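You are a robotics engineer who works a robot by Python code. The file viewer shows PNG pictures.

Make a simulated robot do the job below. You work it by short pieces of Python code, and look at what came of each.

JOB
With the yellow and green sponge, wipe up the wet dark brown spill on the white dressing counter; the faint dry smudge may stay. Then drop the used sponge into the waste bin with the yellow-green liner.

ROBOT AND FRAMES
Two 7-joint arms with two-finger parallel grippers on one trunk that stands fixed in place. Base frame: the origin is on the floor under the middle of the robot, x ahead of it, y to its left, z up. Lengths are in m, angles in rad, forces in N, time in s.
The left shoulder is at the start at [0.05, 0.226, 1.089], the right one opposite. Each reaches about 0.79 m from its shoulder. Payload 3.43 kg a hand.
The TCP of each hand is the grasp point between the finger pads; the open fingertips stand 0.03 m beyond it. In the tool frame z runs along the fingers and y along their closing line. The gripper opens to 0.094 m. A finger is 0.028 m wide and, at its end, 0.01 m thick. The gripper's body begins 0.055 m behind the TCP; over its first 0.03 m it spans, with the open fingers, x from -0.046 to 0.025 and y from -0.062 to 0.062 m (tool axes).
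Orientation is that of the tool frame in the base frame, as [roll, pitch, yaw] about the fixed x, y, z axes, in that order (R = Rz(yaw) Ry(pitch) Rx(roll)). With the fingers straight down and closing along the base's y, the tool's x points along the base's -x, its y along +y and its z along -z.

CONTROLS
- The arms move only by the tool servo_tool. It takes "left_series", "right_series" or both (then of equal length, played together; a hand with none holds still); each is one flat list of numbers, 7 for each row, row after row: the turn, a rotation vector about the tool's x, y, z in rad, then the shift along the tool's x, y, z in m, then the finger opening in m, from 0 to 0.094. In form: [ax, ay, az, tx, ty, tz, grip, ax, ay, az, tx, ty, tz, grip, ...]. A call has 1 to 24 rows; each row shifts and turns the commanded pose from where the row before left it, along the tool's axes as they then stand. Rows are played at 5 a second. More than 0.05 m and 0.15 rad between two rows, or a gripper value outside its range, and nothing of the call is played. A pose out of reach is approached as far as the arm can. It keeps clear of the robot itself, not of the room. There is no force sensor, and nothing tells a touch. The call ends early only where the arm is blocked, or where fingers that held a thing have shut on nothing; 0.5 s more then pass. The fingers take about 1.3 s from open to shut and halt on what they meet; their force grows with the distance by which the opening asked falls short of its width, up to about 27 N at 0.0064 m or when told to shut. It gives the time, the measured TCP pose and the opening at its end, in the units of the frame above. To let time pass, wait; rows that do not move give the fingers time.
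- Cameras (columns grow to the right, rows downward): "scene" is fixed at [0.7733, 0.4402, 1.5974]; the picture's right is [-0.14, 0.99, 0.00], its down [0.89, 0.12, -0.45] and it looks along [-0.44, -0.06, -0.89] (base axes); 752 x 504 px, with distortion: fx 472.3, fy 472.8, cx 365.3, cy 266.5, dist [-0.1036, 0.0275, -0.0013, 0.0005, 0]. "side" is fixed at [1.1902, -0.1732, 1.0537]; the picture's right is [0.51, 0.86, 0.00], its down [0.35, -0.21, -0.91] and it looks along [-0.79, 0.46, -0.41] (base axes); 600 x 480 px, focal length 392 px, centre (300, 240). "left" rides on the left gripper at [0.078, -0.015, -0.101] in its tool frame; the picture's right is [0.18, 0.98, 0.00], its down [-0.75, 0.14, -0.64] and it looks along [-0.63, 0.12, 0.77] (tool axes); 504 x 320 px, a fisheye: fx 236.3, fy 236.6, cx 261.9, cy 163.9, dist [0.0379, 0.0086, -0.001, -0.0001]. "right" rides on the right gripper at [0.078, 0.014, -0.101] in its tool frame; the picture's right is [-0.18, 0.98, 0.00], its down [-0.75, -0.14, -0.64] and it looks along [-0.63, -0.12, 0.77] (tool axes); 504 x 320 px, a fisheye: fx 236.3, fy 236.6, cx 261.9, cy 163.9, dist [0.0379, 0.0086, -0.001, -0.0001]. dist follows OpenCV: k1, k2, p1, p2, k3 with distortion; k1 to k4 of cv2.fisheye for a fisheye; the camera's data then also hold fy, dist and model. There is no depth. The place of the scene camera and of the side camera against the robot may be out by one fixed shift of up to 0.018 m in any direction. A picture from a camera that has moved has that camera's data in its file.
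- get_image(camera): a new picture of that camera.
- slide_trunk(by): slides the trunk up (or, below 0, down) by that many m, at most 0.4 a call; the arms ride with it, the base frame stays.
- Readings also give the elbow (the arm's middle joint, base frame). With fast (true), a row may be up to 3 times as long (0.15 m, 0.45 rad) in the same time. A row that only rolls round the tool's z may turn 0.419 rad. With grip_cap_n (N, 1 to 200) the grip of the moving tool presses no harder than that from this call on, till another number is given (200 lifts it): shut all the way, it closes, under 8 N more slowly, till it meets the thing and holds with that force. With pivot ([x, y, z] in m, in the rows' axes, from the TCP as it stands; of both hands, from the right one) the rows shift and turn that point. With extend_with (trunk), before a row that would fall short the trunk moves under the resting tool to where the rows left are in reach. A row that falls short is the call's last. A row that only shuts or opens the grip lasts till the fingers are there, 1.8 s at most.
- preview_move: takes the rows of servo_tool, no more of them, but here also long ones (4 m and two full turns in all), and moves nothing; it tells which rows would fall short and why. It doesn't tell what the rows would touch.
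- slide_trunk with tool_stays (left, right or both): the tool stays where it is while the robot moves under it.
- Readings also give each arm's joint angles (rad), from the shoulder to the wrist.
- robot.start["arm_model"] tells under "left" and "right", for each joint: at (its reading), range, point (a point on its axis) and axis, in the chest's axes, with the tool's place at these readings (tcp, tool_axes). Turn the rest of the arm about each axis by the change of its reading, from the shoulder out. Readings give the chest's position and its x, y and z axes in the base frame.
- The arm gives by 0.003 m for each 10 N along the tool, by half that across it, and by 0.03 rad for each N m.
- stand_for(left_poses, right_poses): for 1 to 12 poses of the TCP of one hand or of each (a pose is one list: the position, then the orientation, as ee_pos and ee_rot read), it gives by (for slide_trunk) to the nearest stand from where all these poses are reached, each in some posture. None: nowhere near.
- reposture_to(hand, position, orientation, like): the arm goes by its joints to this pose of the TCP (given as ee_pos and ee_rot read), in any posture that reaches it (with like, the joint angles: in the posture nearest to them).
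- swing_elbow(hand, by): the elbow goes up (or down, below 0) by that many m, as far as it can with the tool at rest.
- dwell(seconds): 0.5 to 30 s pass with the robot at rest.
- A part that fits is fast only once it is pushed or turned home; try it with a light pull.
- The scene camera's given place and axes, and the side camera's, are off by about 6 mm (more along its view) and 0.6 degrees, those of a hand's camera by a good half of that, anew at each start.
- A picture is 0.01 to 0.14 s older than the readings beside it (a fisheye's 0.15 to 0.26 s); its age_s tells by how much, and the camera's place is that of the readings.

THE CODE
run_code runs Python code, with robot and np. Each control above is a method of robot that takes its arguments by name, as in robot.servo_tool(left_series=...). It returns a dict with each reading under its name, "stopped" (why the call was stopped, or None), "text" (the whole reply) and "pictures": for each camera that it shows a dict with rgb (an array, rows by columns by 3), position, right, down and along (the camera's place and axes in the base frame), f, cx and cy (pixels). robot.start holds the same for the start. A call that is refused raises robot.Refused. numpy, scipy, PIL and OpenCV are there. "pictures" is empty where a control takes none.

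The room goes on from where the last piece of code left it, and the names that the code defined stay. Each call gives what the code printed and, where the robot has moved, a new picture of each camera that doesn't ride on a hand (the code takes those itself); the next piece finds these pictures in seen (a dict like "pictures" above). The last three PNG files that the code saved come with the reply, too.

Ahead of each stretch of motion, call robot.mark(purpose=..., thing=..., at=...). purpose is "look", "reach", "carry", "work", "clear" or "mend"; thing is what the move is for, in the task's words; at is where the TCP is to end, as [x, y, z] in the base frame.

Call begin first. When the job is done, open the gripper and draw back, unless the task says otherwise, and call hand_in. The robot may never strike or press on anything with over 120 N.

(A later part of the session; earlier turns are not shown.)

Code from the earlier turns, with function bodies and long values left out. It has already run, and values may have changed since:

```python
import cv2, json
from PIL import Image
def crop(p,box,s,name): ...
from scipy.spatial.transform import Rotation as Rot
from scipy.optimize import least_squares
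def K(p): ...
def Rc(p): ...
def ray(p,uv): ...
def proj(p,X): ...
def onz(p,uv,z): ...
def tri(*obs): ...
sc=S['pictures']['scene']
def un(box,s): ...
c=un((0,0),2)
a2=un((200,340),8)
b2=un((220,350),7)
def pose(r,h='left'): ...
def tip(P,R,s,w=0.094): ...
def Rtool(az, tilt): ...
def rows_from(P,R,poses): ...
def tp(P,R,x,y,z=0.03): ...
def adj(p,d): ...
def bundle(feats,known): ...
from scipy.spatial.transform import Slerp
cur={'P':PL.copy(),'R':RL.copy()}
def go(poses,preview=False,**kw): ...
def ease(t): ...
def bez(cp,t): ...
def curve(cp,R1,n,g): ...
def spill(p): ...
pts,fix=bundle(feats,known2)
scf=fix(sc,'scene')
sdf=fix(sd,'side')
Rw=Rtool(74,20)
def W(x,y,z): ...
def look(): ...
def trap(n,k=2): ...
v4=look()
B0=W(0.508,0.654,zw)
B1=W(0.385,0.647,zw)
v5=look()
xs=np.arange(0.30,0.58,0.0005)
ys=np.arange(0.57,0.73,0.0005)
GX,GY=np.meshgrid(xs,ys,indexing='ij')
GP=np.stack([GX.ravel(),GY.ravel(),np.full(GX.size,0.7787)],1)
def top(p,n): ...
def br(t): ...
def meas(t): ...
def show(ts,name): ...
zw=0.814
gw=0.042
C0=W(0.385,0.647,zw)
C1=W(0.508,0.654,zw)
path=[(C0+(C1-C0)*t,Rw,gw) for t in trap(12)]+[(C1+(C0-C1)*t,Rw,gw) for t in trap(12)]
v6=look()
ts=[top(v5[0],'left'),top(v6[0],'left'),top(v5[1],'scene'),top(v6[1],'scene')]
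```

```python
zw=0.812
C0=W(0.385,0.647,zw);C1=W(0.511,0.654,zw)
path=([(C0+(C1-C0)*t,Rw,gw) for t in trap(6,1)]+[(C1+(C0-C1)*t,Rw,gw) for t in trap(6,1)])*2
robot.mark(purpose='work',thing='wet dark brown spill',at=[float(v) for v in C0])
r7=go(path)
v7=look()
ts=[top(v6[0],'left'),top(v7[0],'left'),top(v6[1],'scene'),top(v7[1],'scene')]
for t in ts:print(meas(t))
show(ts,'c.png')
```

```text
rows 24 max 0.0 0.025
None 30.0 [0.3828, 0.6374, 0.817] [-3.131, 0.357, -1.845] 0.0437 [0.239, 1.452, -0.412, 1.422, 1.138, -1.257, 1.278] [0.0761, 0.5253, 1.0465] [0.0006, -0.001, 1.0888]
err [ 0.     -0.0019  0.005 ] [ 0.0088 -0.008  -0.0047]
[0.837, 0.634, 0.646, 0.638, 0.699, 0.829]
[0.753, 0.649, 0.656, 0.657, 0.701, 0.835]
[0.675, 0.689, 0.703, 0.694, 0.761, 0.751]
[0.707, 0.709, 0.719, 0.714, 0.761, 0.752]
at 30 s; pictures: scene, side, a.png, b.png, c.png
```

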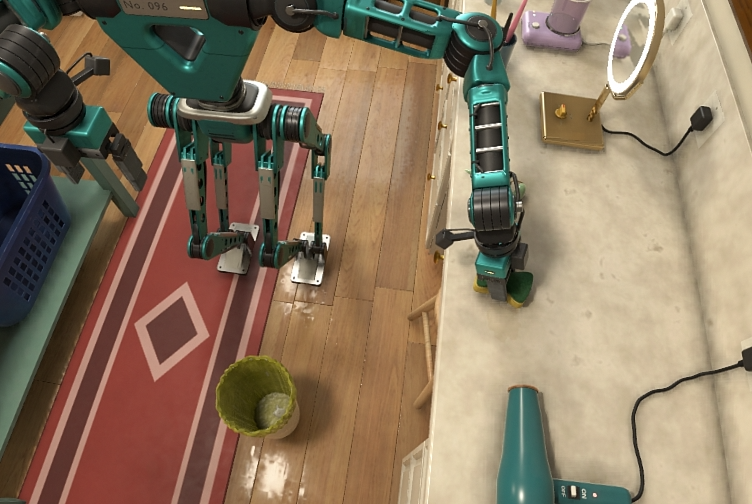

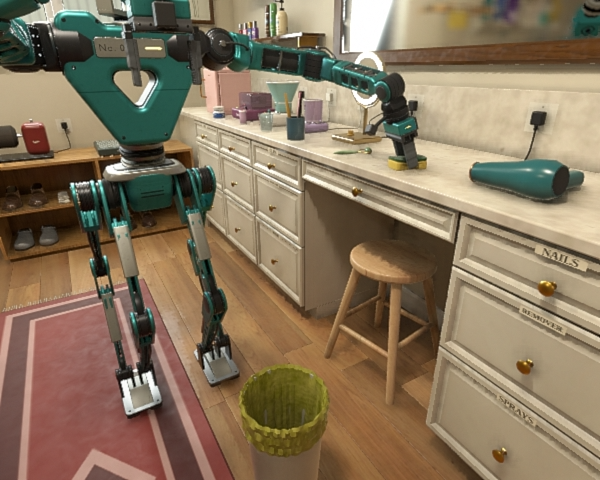

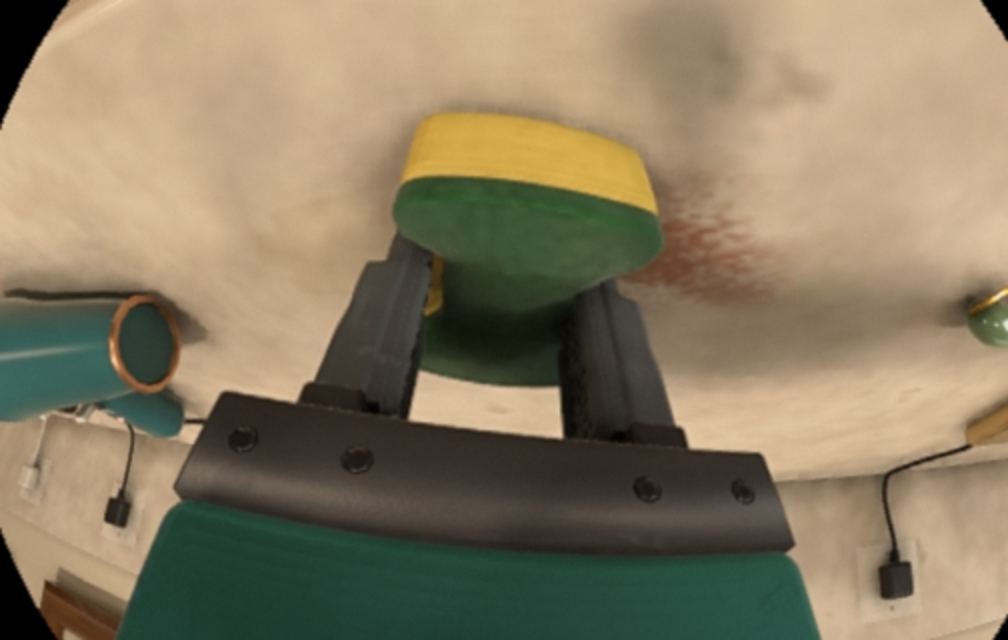

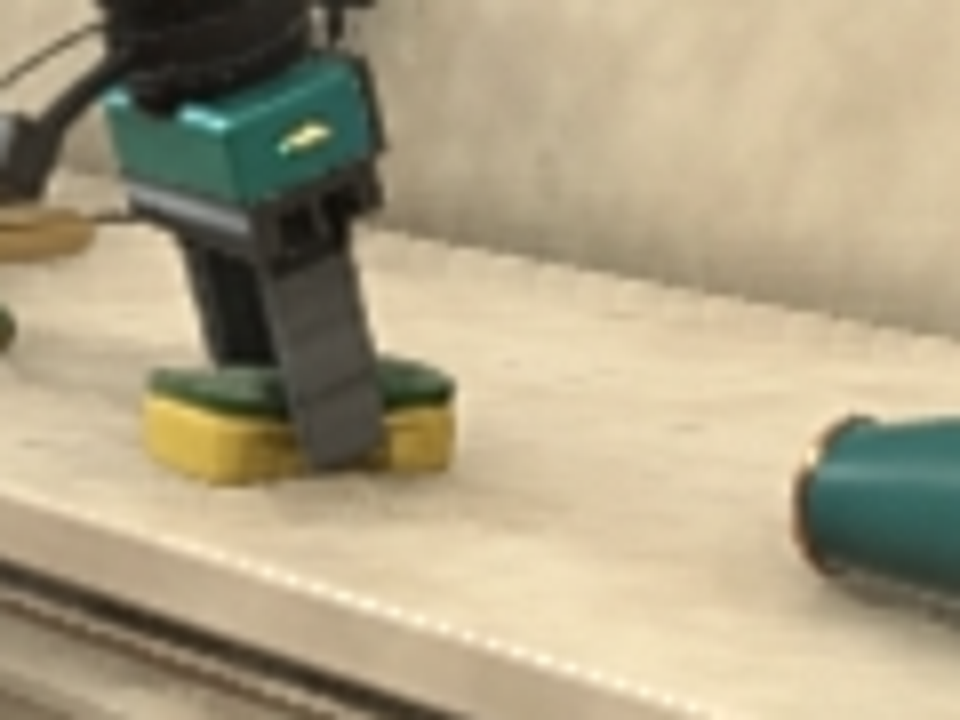

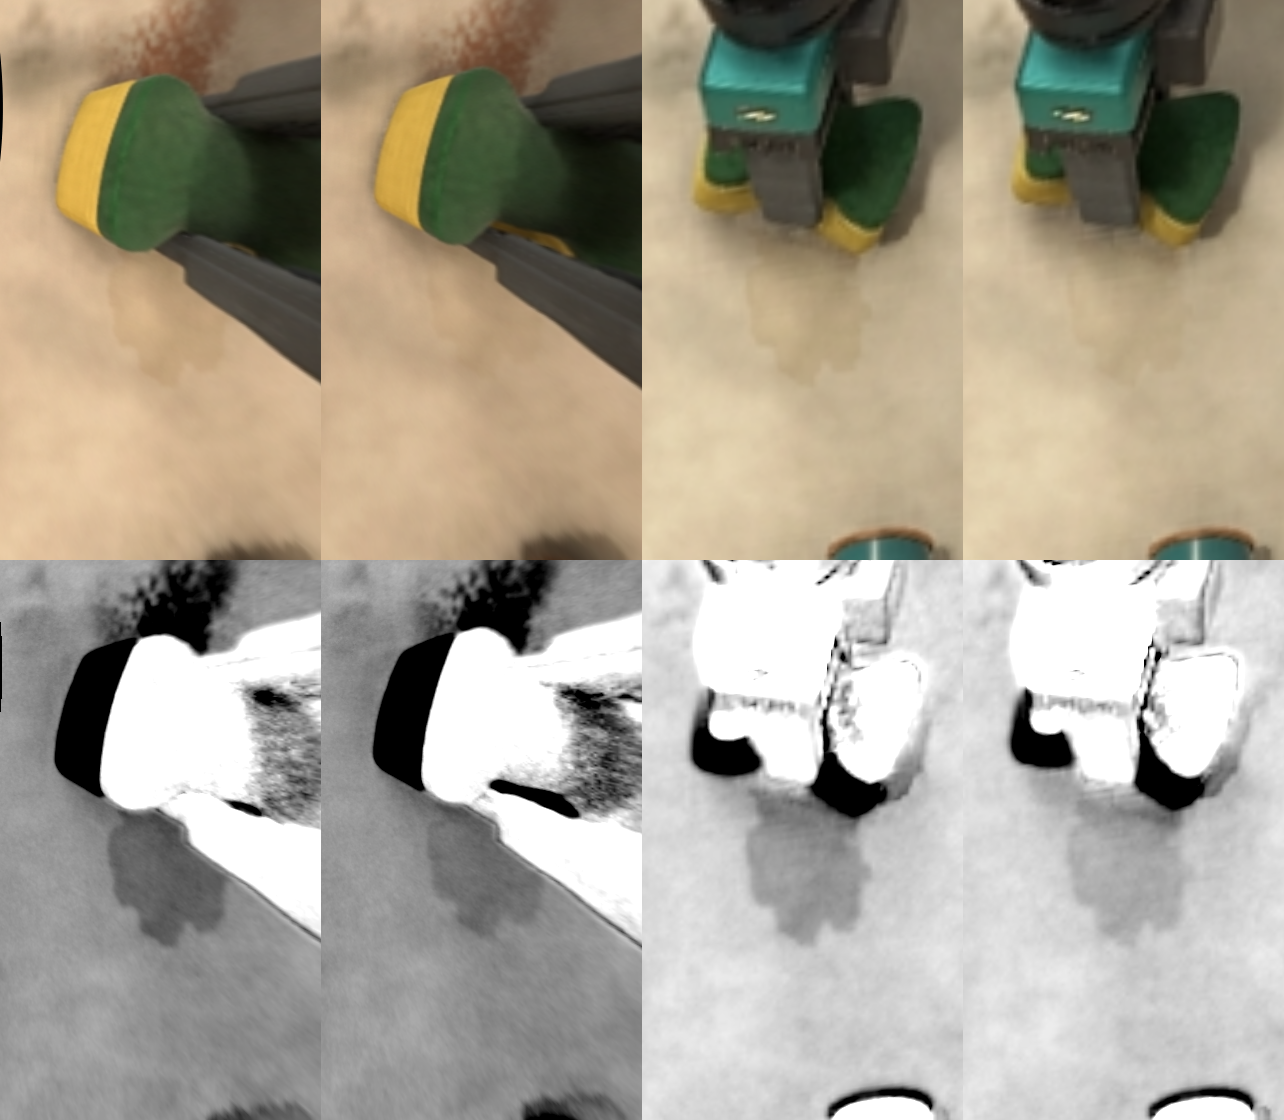

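```python
zw=0.8145
C0=W(0.385,0.647,zw);C1=W(0.495,0.654,zw)
path=[(C0+(C1-C0)*t,Rw,gw) for t in trap(12,1)]+[(C1+(C0-C1)*t,Rw,gw) for t in trap(12,1)]
robot.mark(purpose='work',thing='wet dark brown spill',at=[float(v) for v in C0])
r8=go(path)
v8=look()
ts=[top(v7[0],'left'),top(v8[0],'left'),top(v7[1],'scene'),top(v8[1],'scene')]
for t in ts:print(meas(t))
show(ts,'c.png')
```

```text
rows 24 max 0.0 0.01
None 35.1 [0.3839, 0.6396, 0.8184] [-3.134, 0.355, -1.846] 0.0433 [0.208, 1.424, -0.34, 1.41, 1.112, -1.29, 1.255] [0.08, 0.5236, 1.0407] [0.0006, -0.0008, 1.0888]
err [0.0011 0.0003 0.0039] [ 0.0062 -0.0059 -0.0038]
[0.753, 0.649, 0.656, 0.657, 0.701, 0.835]
[0.792, 0.662, 0.67, 0.671, 0.7, 0.84]
[0.707, 0.709, 0.719, 0.714, 0.761, 0.752]
[0.707, 0.723, 0.733, 0.729, 0.763, 0.753]
at 35 s; pictures: scene, side, a.png, b.png, c.png
```

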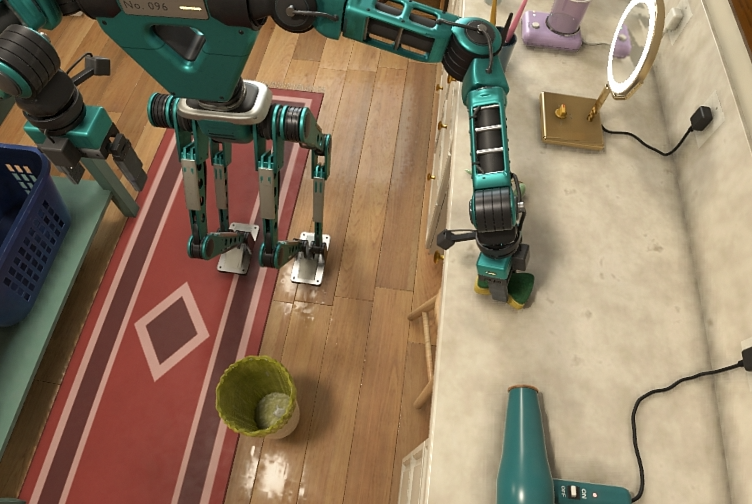

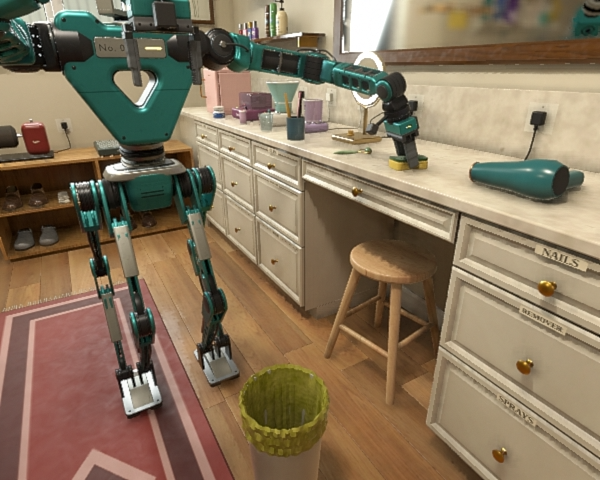

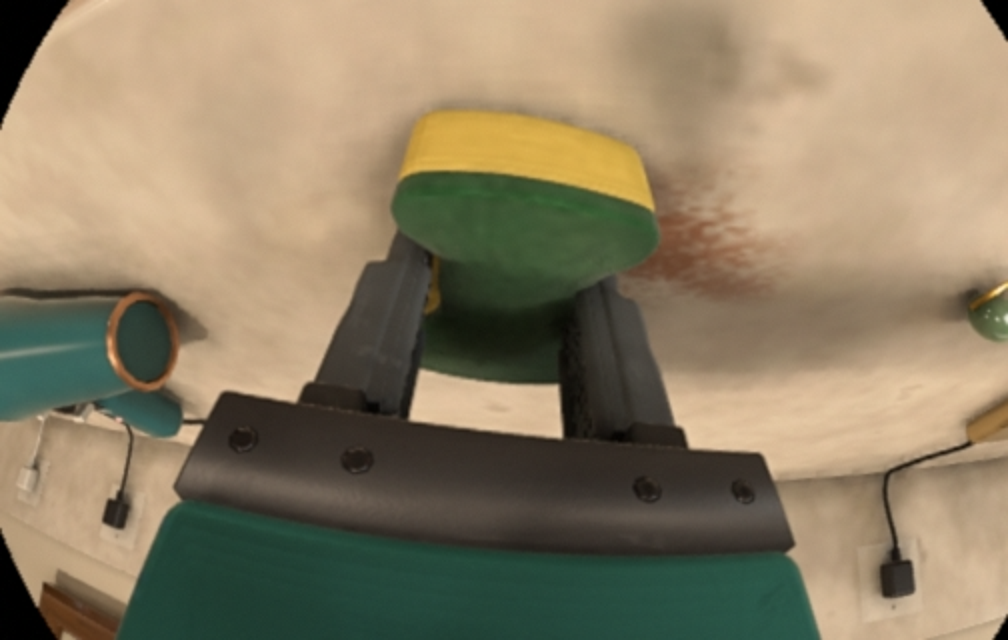

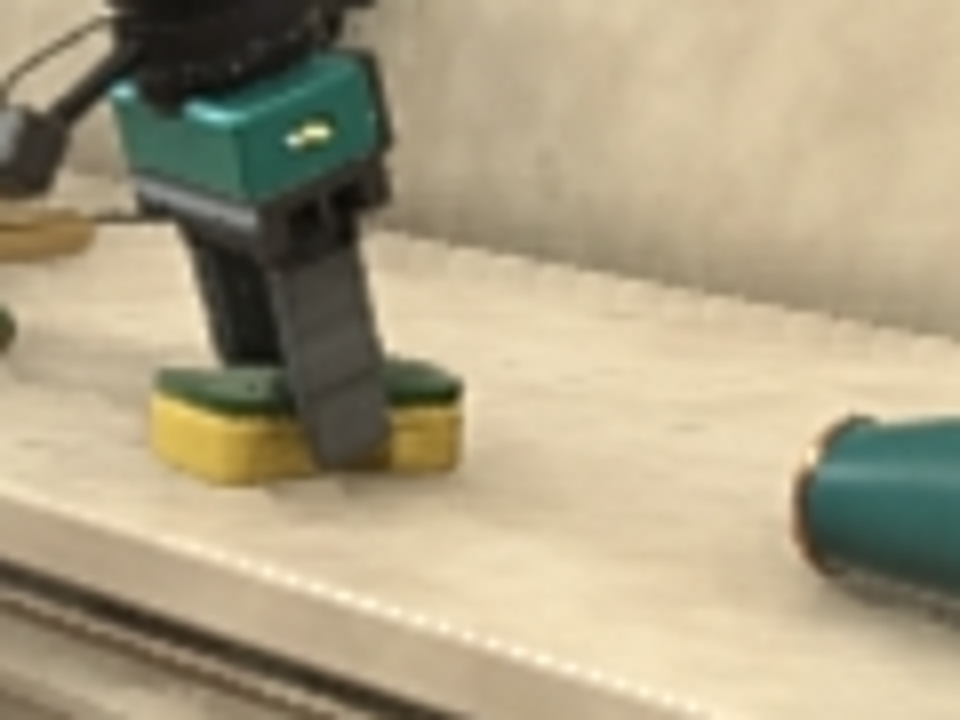

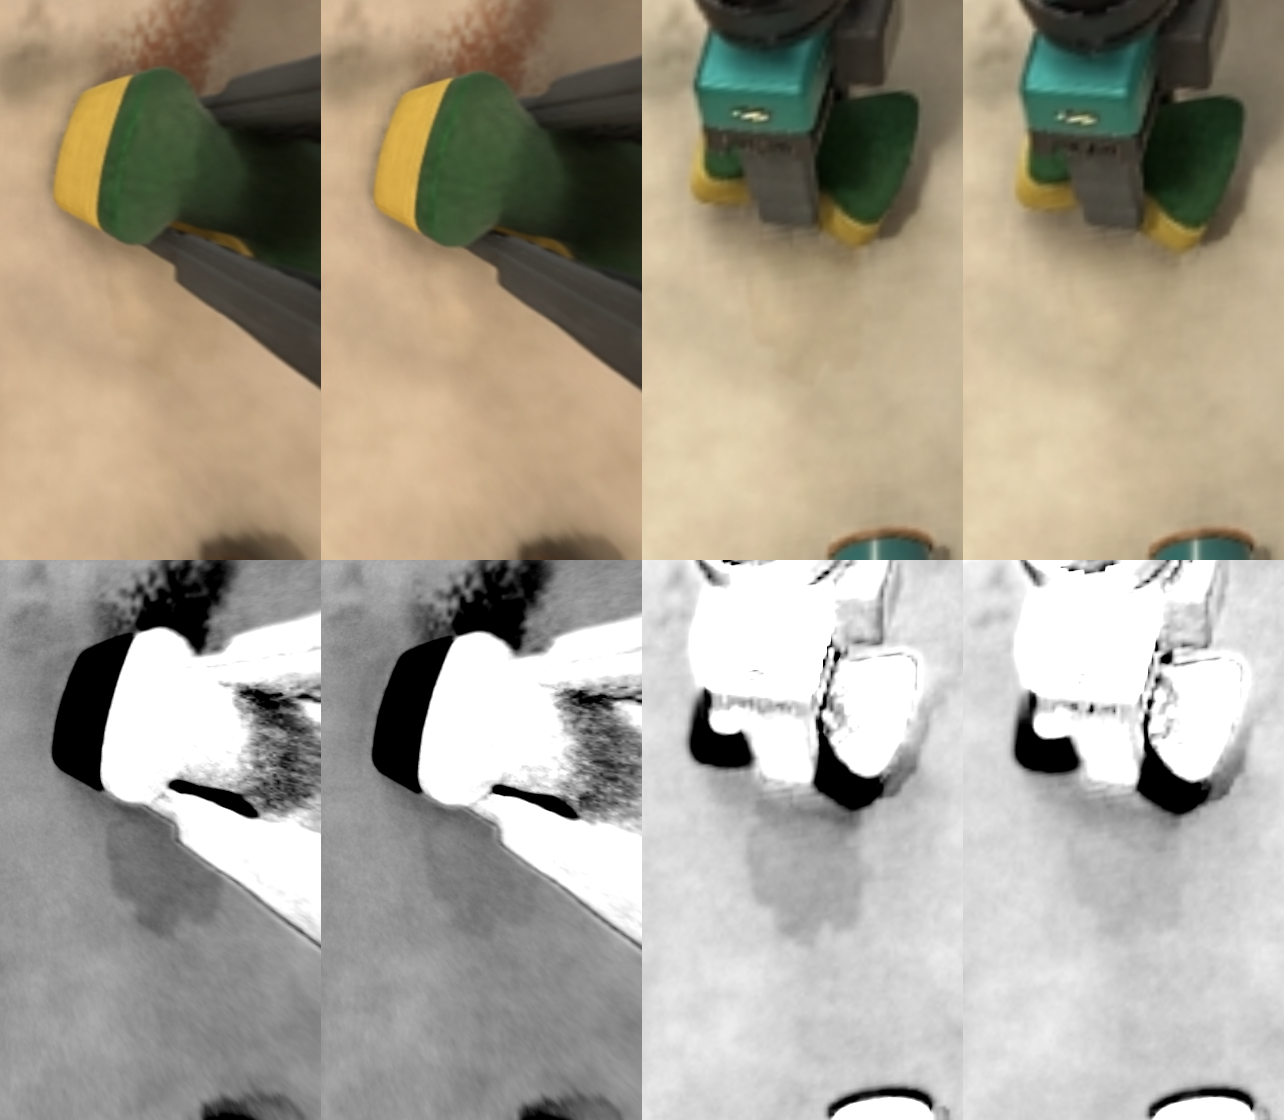

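```python
Rb=Rtool(0,20)
T=np.array([0.568,0.132,0.56])
P0=cur['P'].copy()
cp=[P0,P0+[0,0,.14],[0.47,0.45,0.92],[0.565,0.135,0.80],T]
n=24;sl=Slerp([0,1],Rot.from_matrix([cur['R'],Rb]))
path=[(bez(cp,ease(i/n)),sl(ease(max(0,(i-3)/(n-3)))).as_matrix(),gw) for i in range(1,n+1)]
print(np.array([q[0] for q in path]).round(3))
t=go(path,preview=True)
```

```text
[[0.383 0.639 0.817]
 [0.383 0.639 0.824]
 [0.384 0.638 0.834]
 [0.385 0.634 0.847]
 [0.388 0.628 0.862]
 [0.393 0.616 0.875]
 [0.4   0.598 0.886]
 [0.41  0.574 0.894]
 [0.423 0.542 0.897]
 [0.438 0.503 0.894]
 [0.455 0.459 0.885]
 [0.473 0.411 0.87 ]
 [0.491 0.361 0.848]
 [0.508 0.311 0.822]
 [0.523 0.266 0.791]
 [0.537 0.226 0.757]
 [0.547 0.193 0.721]
 [0.556 0.169 0.686]
 [0.561 0.151 0.652]
 [0.565 0.141 0.621]
 [0.567 0.135 0.596]
 [0.568 0.133 0.576]
 [0.568 0.132 0.564]
 [0.568 0.132 0.56 ]]
rows 24 max 0.097 0.058
every row is in reach
at 35 s; pictures: scene, side
```

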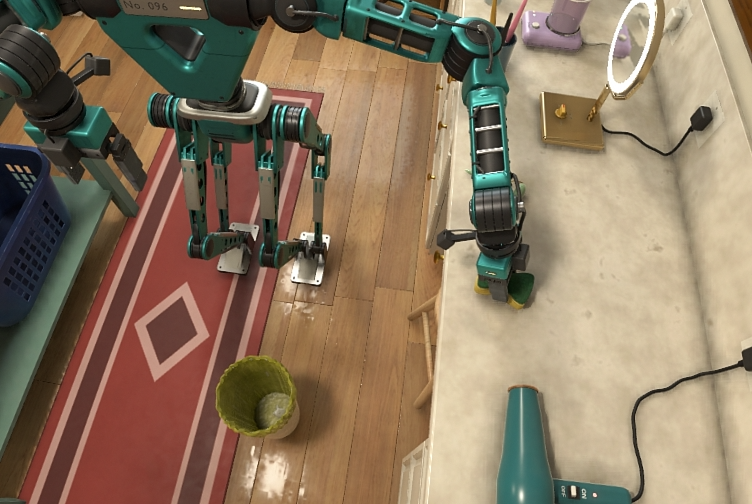

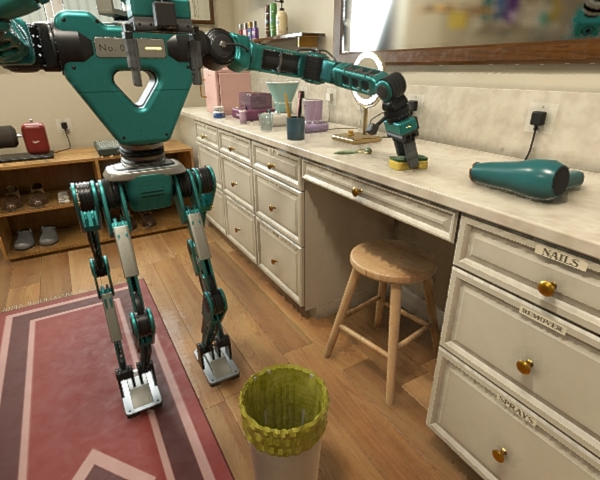

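```python
tt=np.linspace(0,1,400);pp=np.array([bez(cp,t) for t in tt]);ss=np.r_[0,np.cumsum(np.linalg.norm(np.diff(pp,axis=0),axis=1))];ss/=ss[-1]
fr=trap(24,5)
path=[(bez(cp,np.interp(s,ss,tt)),sl(float(np.clip((s-.03)/.97,0,1))).as_matrix(),gw) for s in fr]
if 'every row' in go(path,preview=True):
    robot.mark(purpose='carry',thing='used sponge to the waste bin with the yellow-green liner',at=[float(v) for v in T])
    r9=go(path)
    v9=look()
    ts=[top(sc,'scene'),top(v8[1],'scene'),top(v9[1],'scene')]
    for t in ts:print(meas(t))
    show(ts,'b.png')
```

```text
rows 24 max 0.07 0.039
every row is in reach
rows 24 max 0.07 0.039
None 40.4 [0.5658, 0.1348, 0.5612] [3.141, 0.35, 3.139] 0.0437 [0.742, 0.124, -1.028, 0.672, 0.538, -0.852, 0.609] [0.2639, 0.2474, 0.8703] [-0.0004, -0.0006, 1.0902]
err [-0.0022  0.0028  0.0012] [ 0.0003 -0.0009  0.0024]
[0.236, 0.185, 0.192, 0.174, 0.77, 0.781]
[0.707, 0.723, 0.733, 0.729, 0.763, 0.753]
[0.764, 0.765, 0.765, 0.757, 0.77, 0.782]
at 40 s; pictures: scene, side, a.png, c.png, b.png
```

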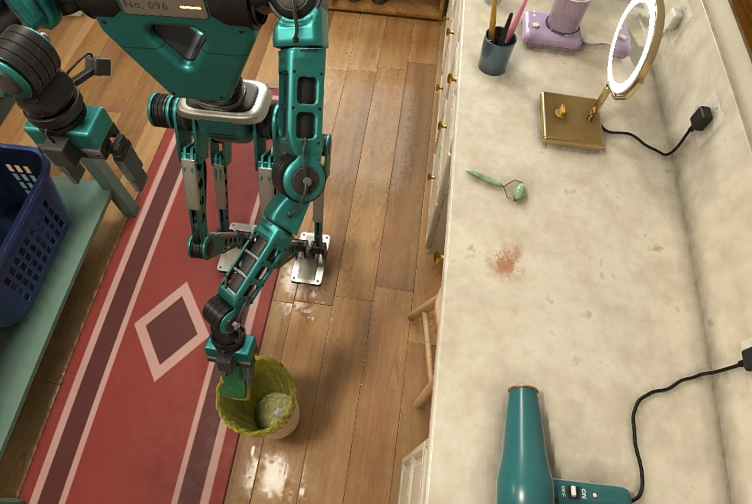

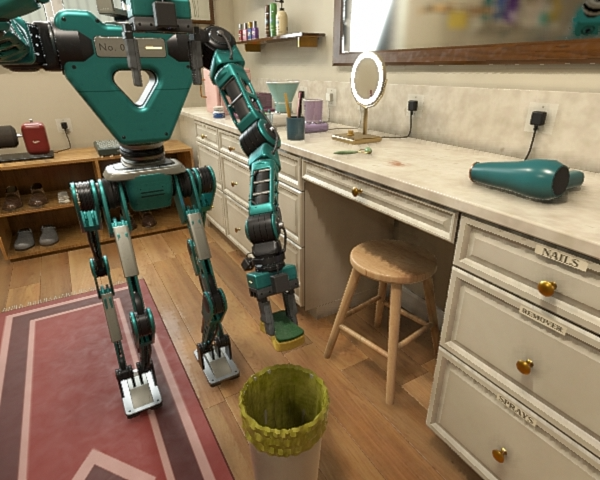

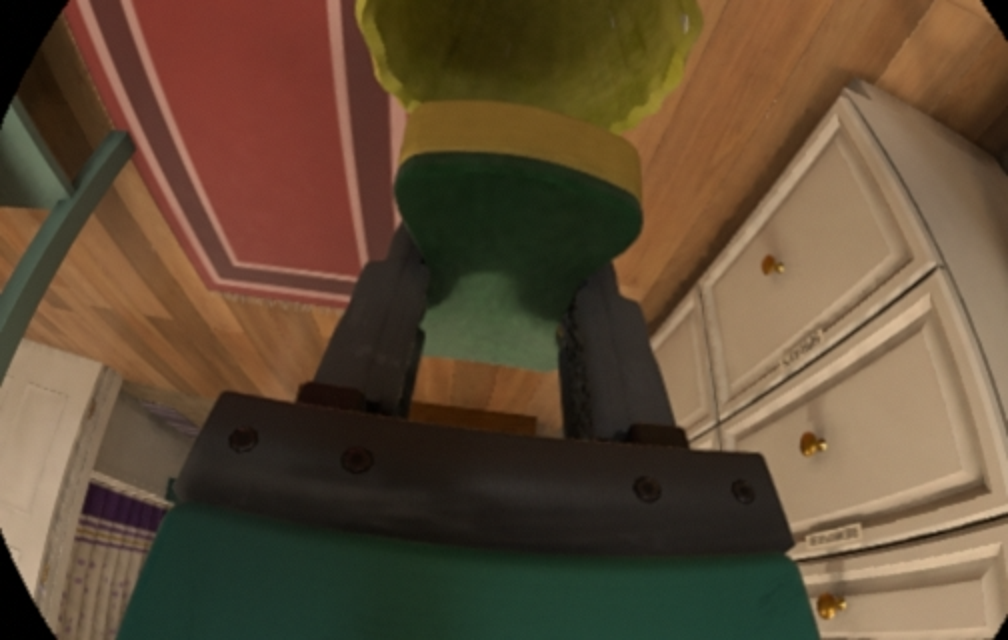

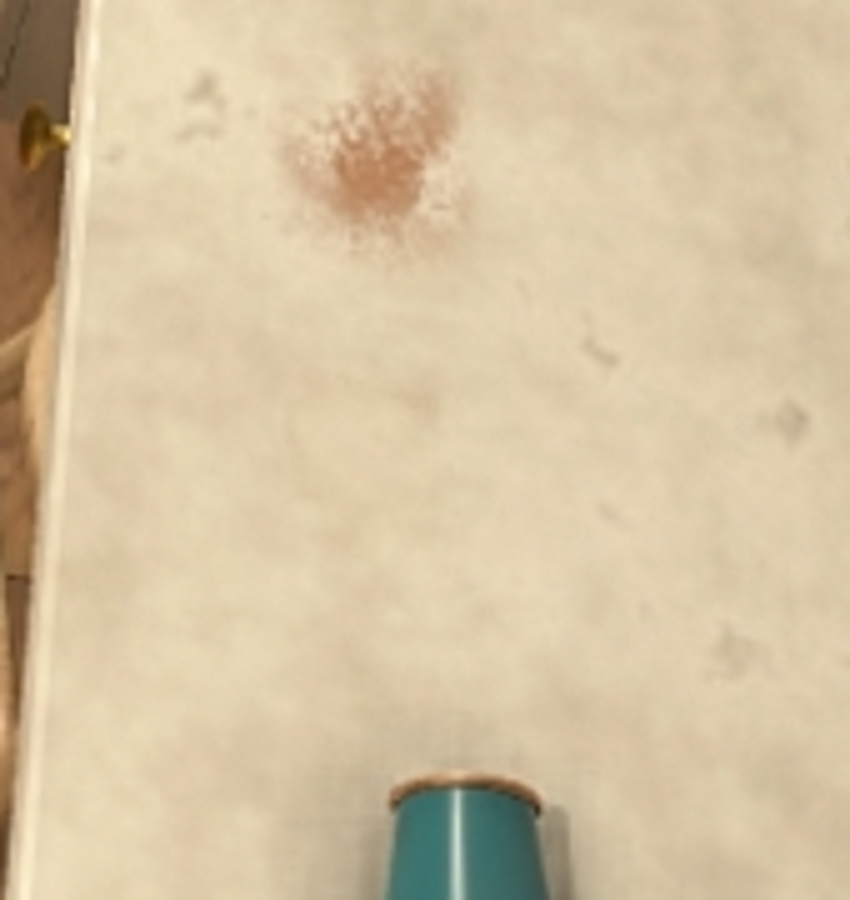

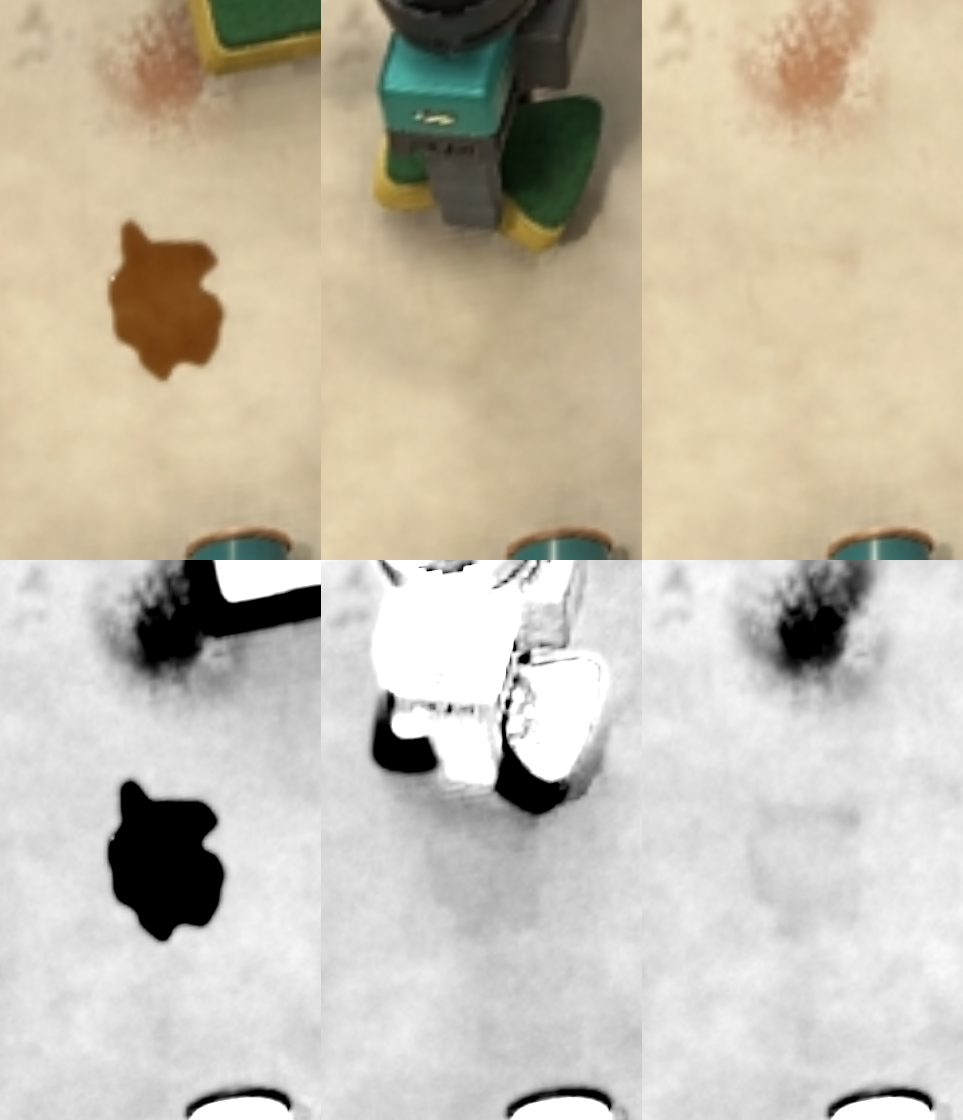

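```python
Lf=fix(v9[0],'left')
rim=[(Lf,c(*q)) for q in [(364,10),(381,65),(402,98),(625,128),(668,85),(697,25)]]+[(scf,a2(*q)) for q in [(138,450),(735,400),(440,138),(440,750),(215,650),(230,230),(650,200),(660,630)]]+[(sdf,b2(*q)) for q in [(148,350),(450,112),(440,570),(735,330),(230,510),(660,510)]]
s=least_squares(lambda x:[np.linalg.norm(onz(p,uv,x[2])[:2]-x[:2])-x[3] for p,uv in rim],[.576,.133,.345,.1]);print(s.x.round(4),s.fun.round(4))
```

```text
[0.5764 0.1327 0.3474 0.0993] [ 0.0016  0.0021  0.0045  0.0027 -0.0013  0.0002 -0.0031 -0.0011  0.0013
 -0.0016 -0.0063  0.0014  0.0038 -0.0017 -0.003  -0.0027 -0.     -0.0019
 -0.0004  0.0055]
at 40 s; pictures: none, as the robot has not moved
```

```python
robot.mark(purpose='carry',thing='used sponge to the waste bin with the yellow-green liner',at=[0.568,0.132,0.45])
r10=robot.slide_trunk(by=-0.11);print(r10['text'])
P,R=pose(r10)
assert r10['stopped'] is None and np.linalg.norm(P[:2]-T[:2])<.01
cur['P'],cur['R']=P,R
E=np.array([0.47,0.23,0.64])
robot.mark(purpose='clear',thing='used sponge',at=[float(v) for v in E])
path=[(P,R,0.094)]+curve([P+[-.02,0,.10],E],R,10,.094)
r11=go(path)
s1=robot.get_image(camera='scene')['pictures']['scene'];crop(s1,(200,340,320,450),7,'a.png');crop(s1,(430,160,600,410),4,'b.png')
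crop(robot.get_image(camera='right')['pictures']['right'],(220,0,400,140),5,'c.png')
```

```text
time: 42.9
left_ee_pos: [0.5661, 0.1338, 0.4515]
left_ee_rot: [-3.14, 0.35, 3.141]
left_gripper_width: 0.0437
left_joint angles: [0.745, 0.127, -1.042, 0.675, 0.546, -0.853, 0.616]
left_elbow: [0.2627, 0.2461, 0.7605]
right_ee_pos: [0.4085, 0.0036, 0.936]
right_ee_rot: [-3.14, 0.0, -3.141]
right_gripper_width: 0.094
right_joint angles: [1.676, 0.19, -1.218, 1.574, -1.459, 1.941, -1.719]
right_elbow: [0.3518, -0.263, 1.0173]
trunk travel left (down, up): [-0.007, 0.26]
chest position: [0.0007, -0.0008, 0.9786]
chest axes: [[1.0, 0.0, 0.0], [0.0, 1.0, 0.0], [0.0, 0.0, 1.0]]
rows 11 max 0.0 0.037
None 46.2 [0.4712, 0.2289, 0.6427] [-3.14, 0.35, 3.141] 0.0939 [0.623, 0.787, -0.878, 1.857, 0.707, -1.422, 0.817] [0.1904, 0.4309, 0.805] [0.0007, -0.0008, 0.9786]
err [ 0.0012 -0.0011  0.0027] [-0.  0. -0.]
at 46 s; pictures: scene, side, a.png, b.png, c.png
```

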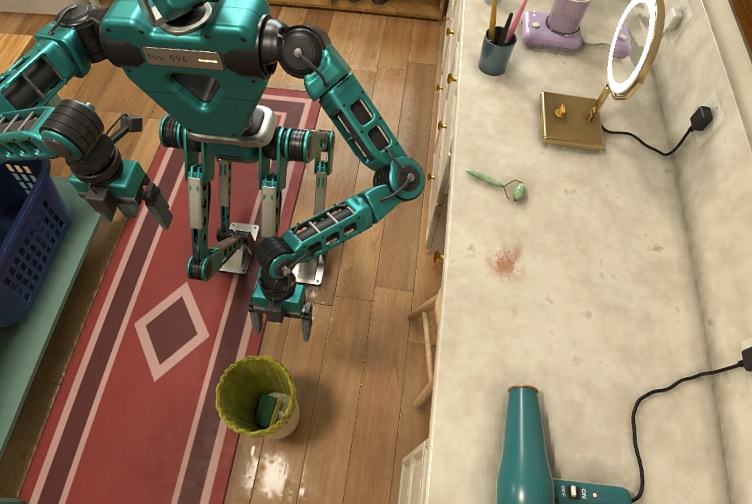

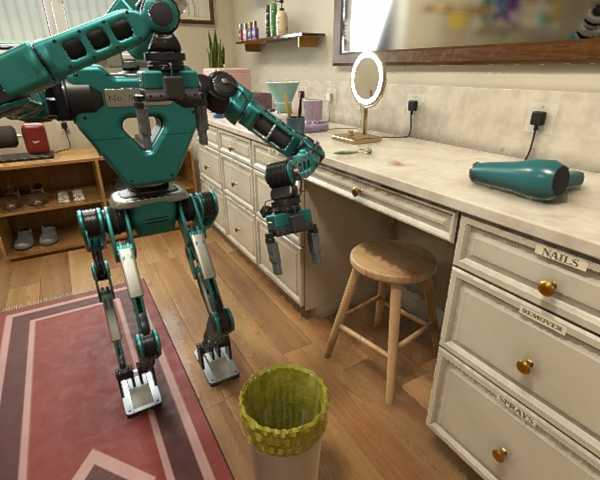

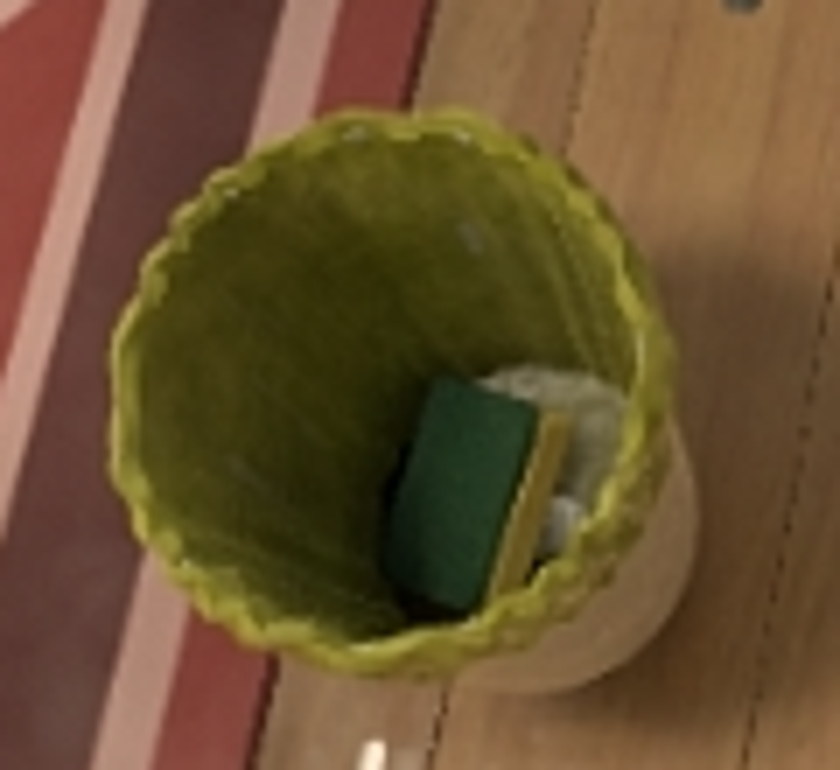

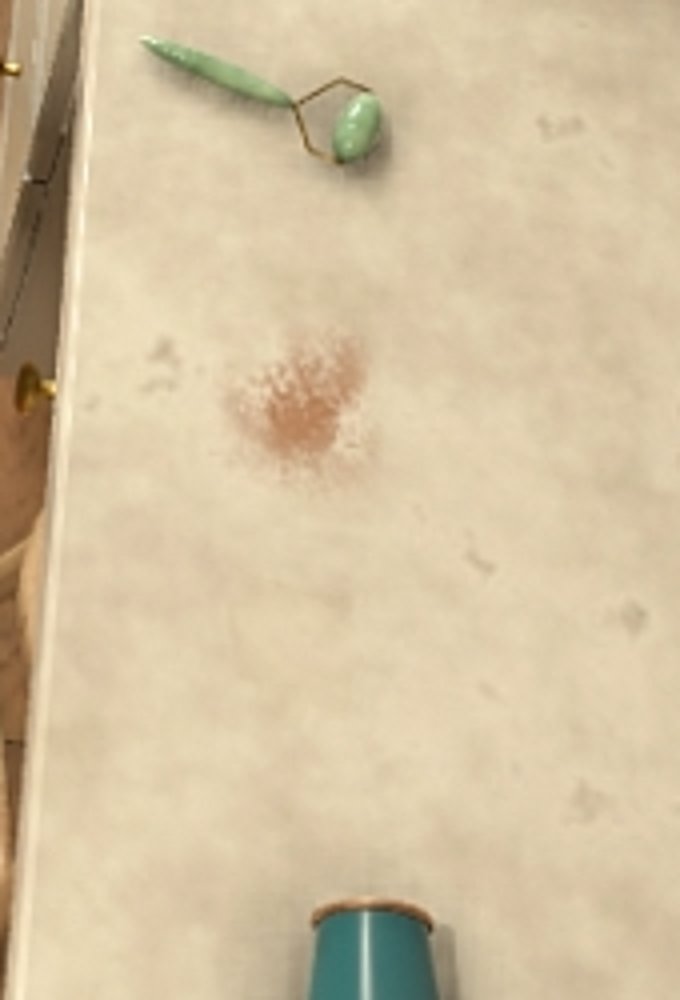

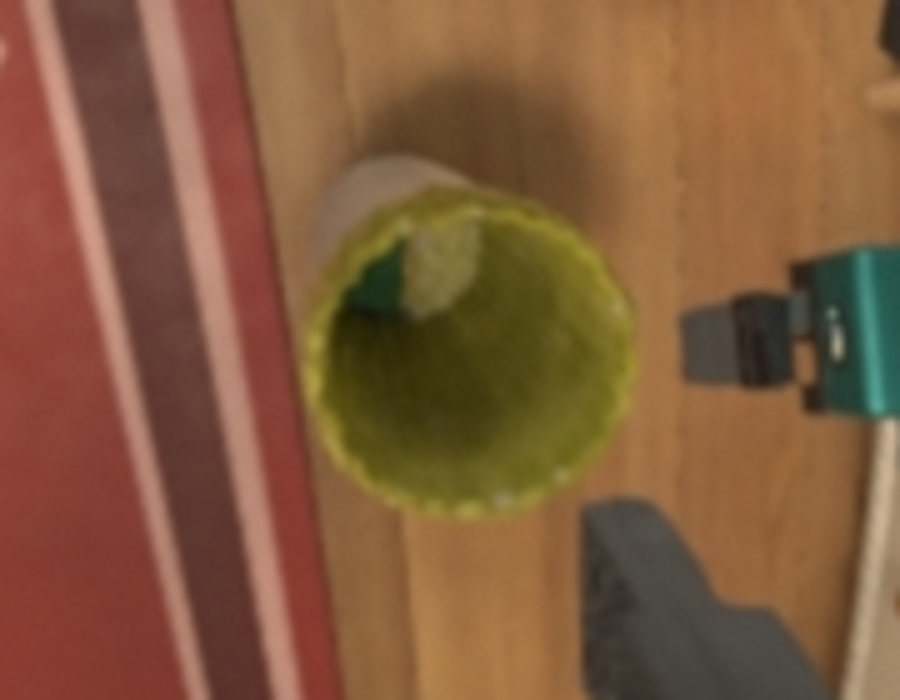

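Request:
hand_in()

```text
Handed in.
```

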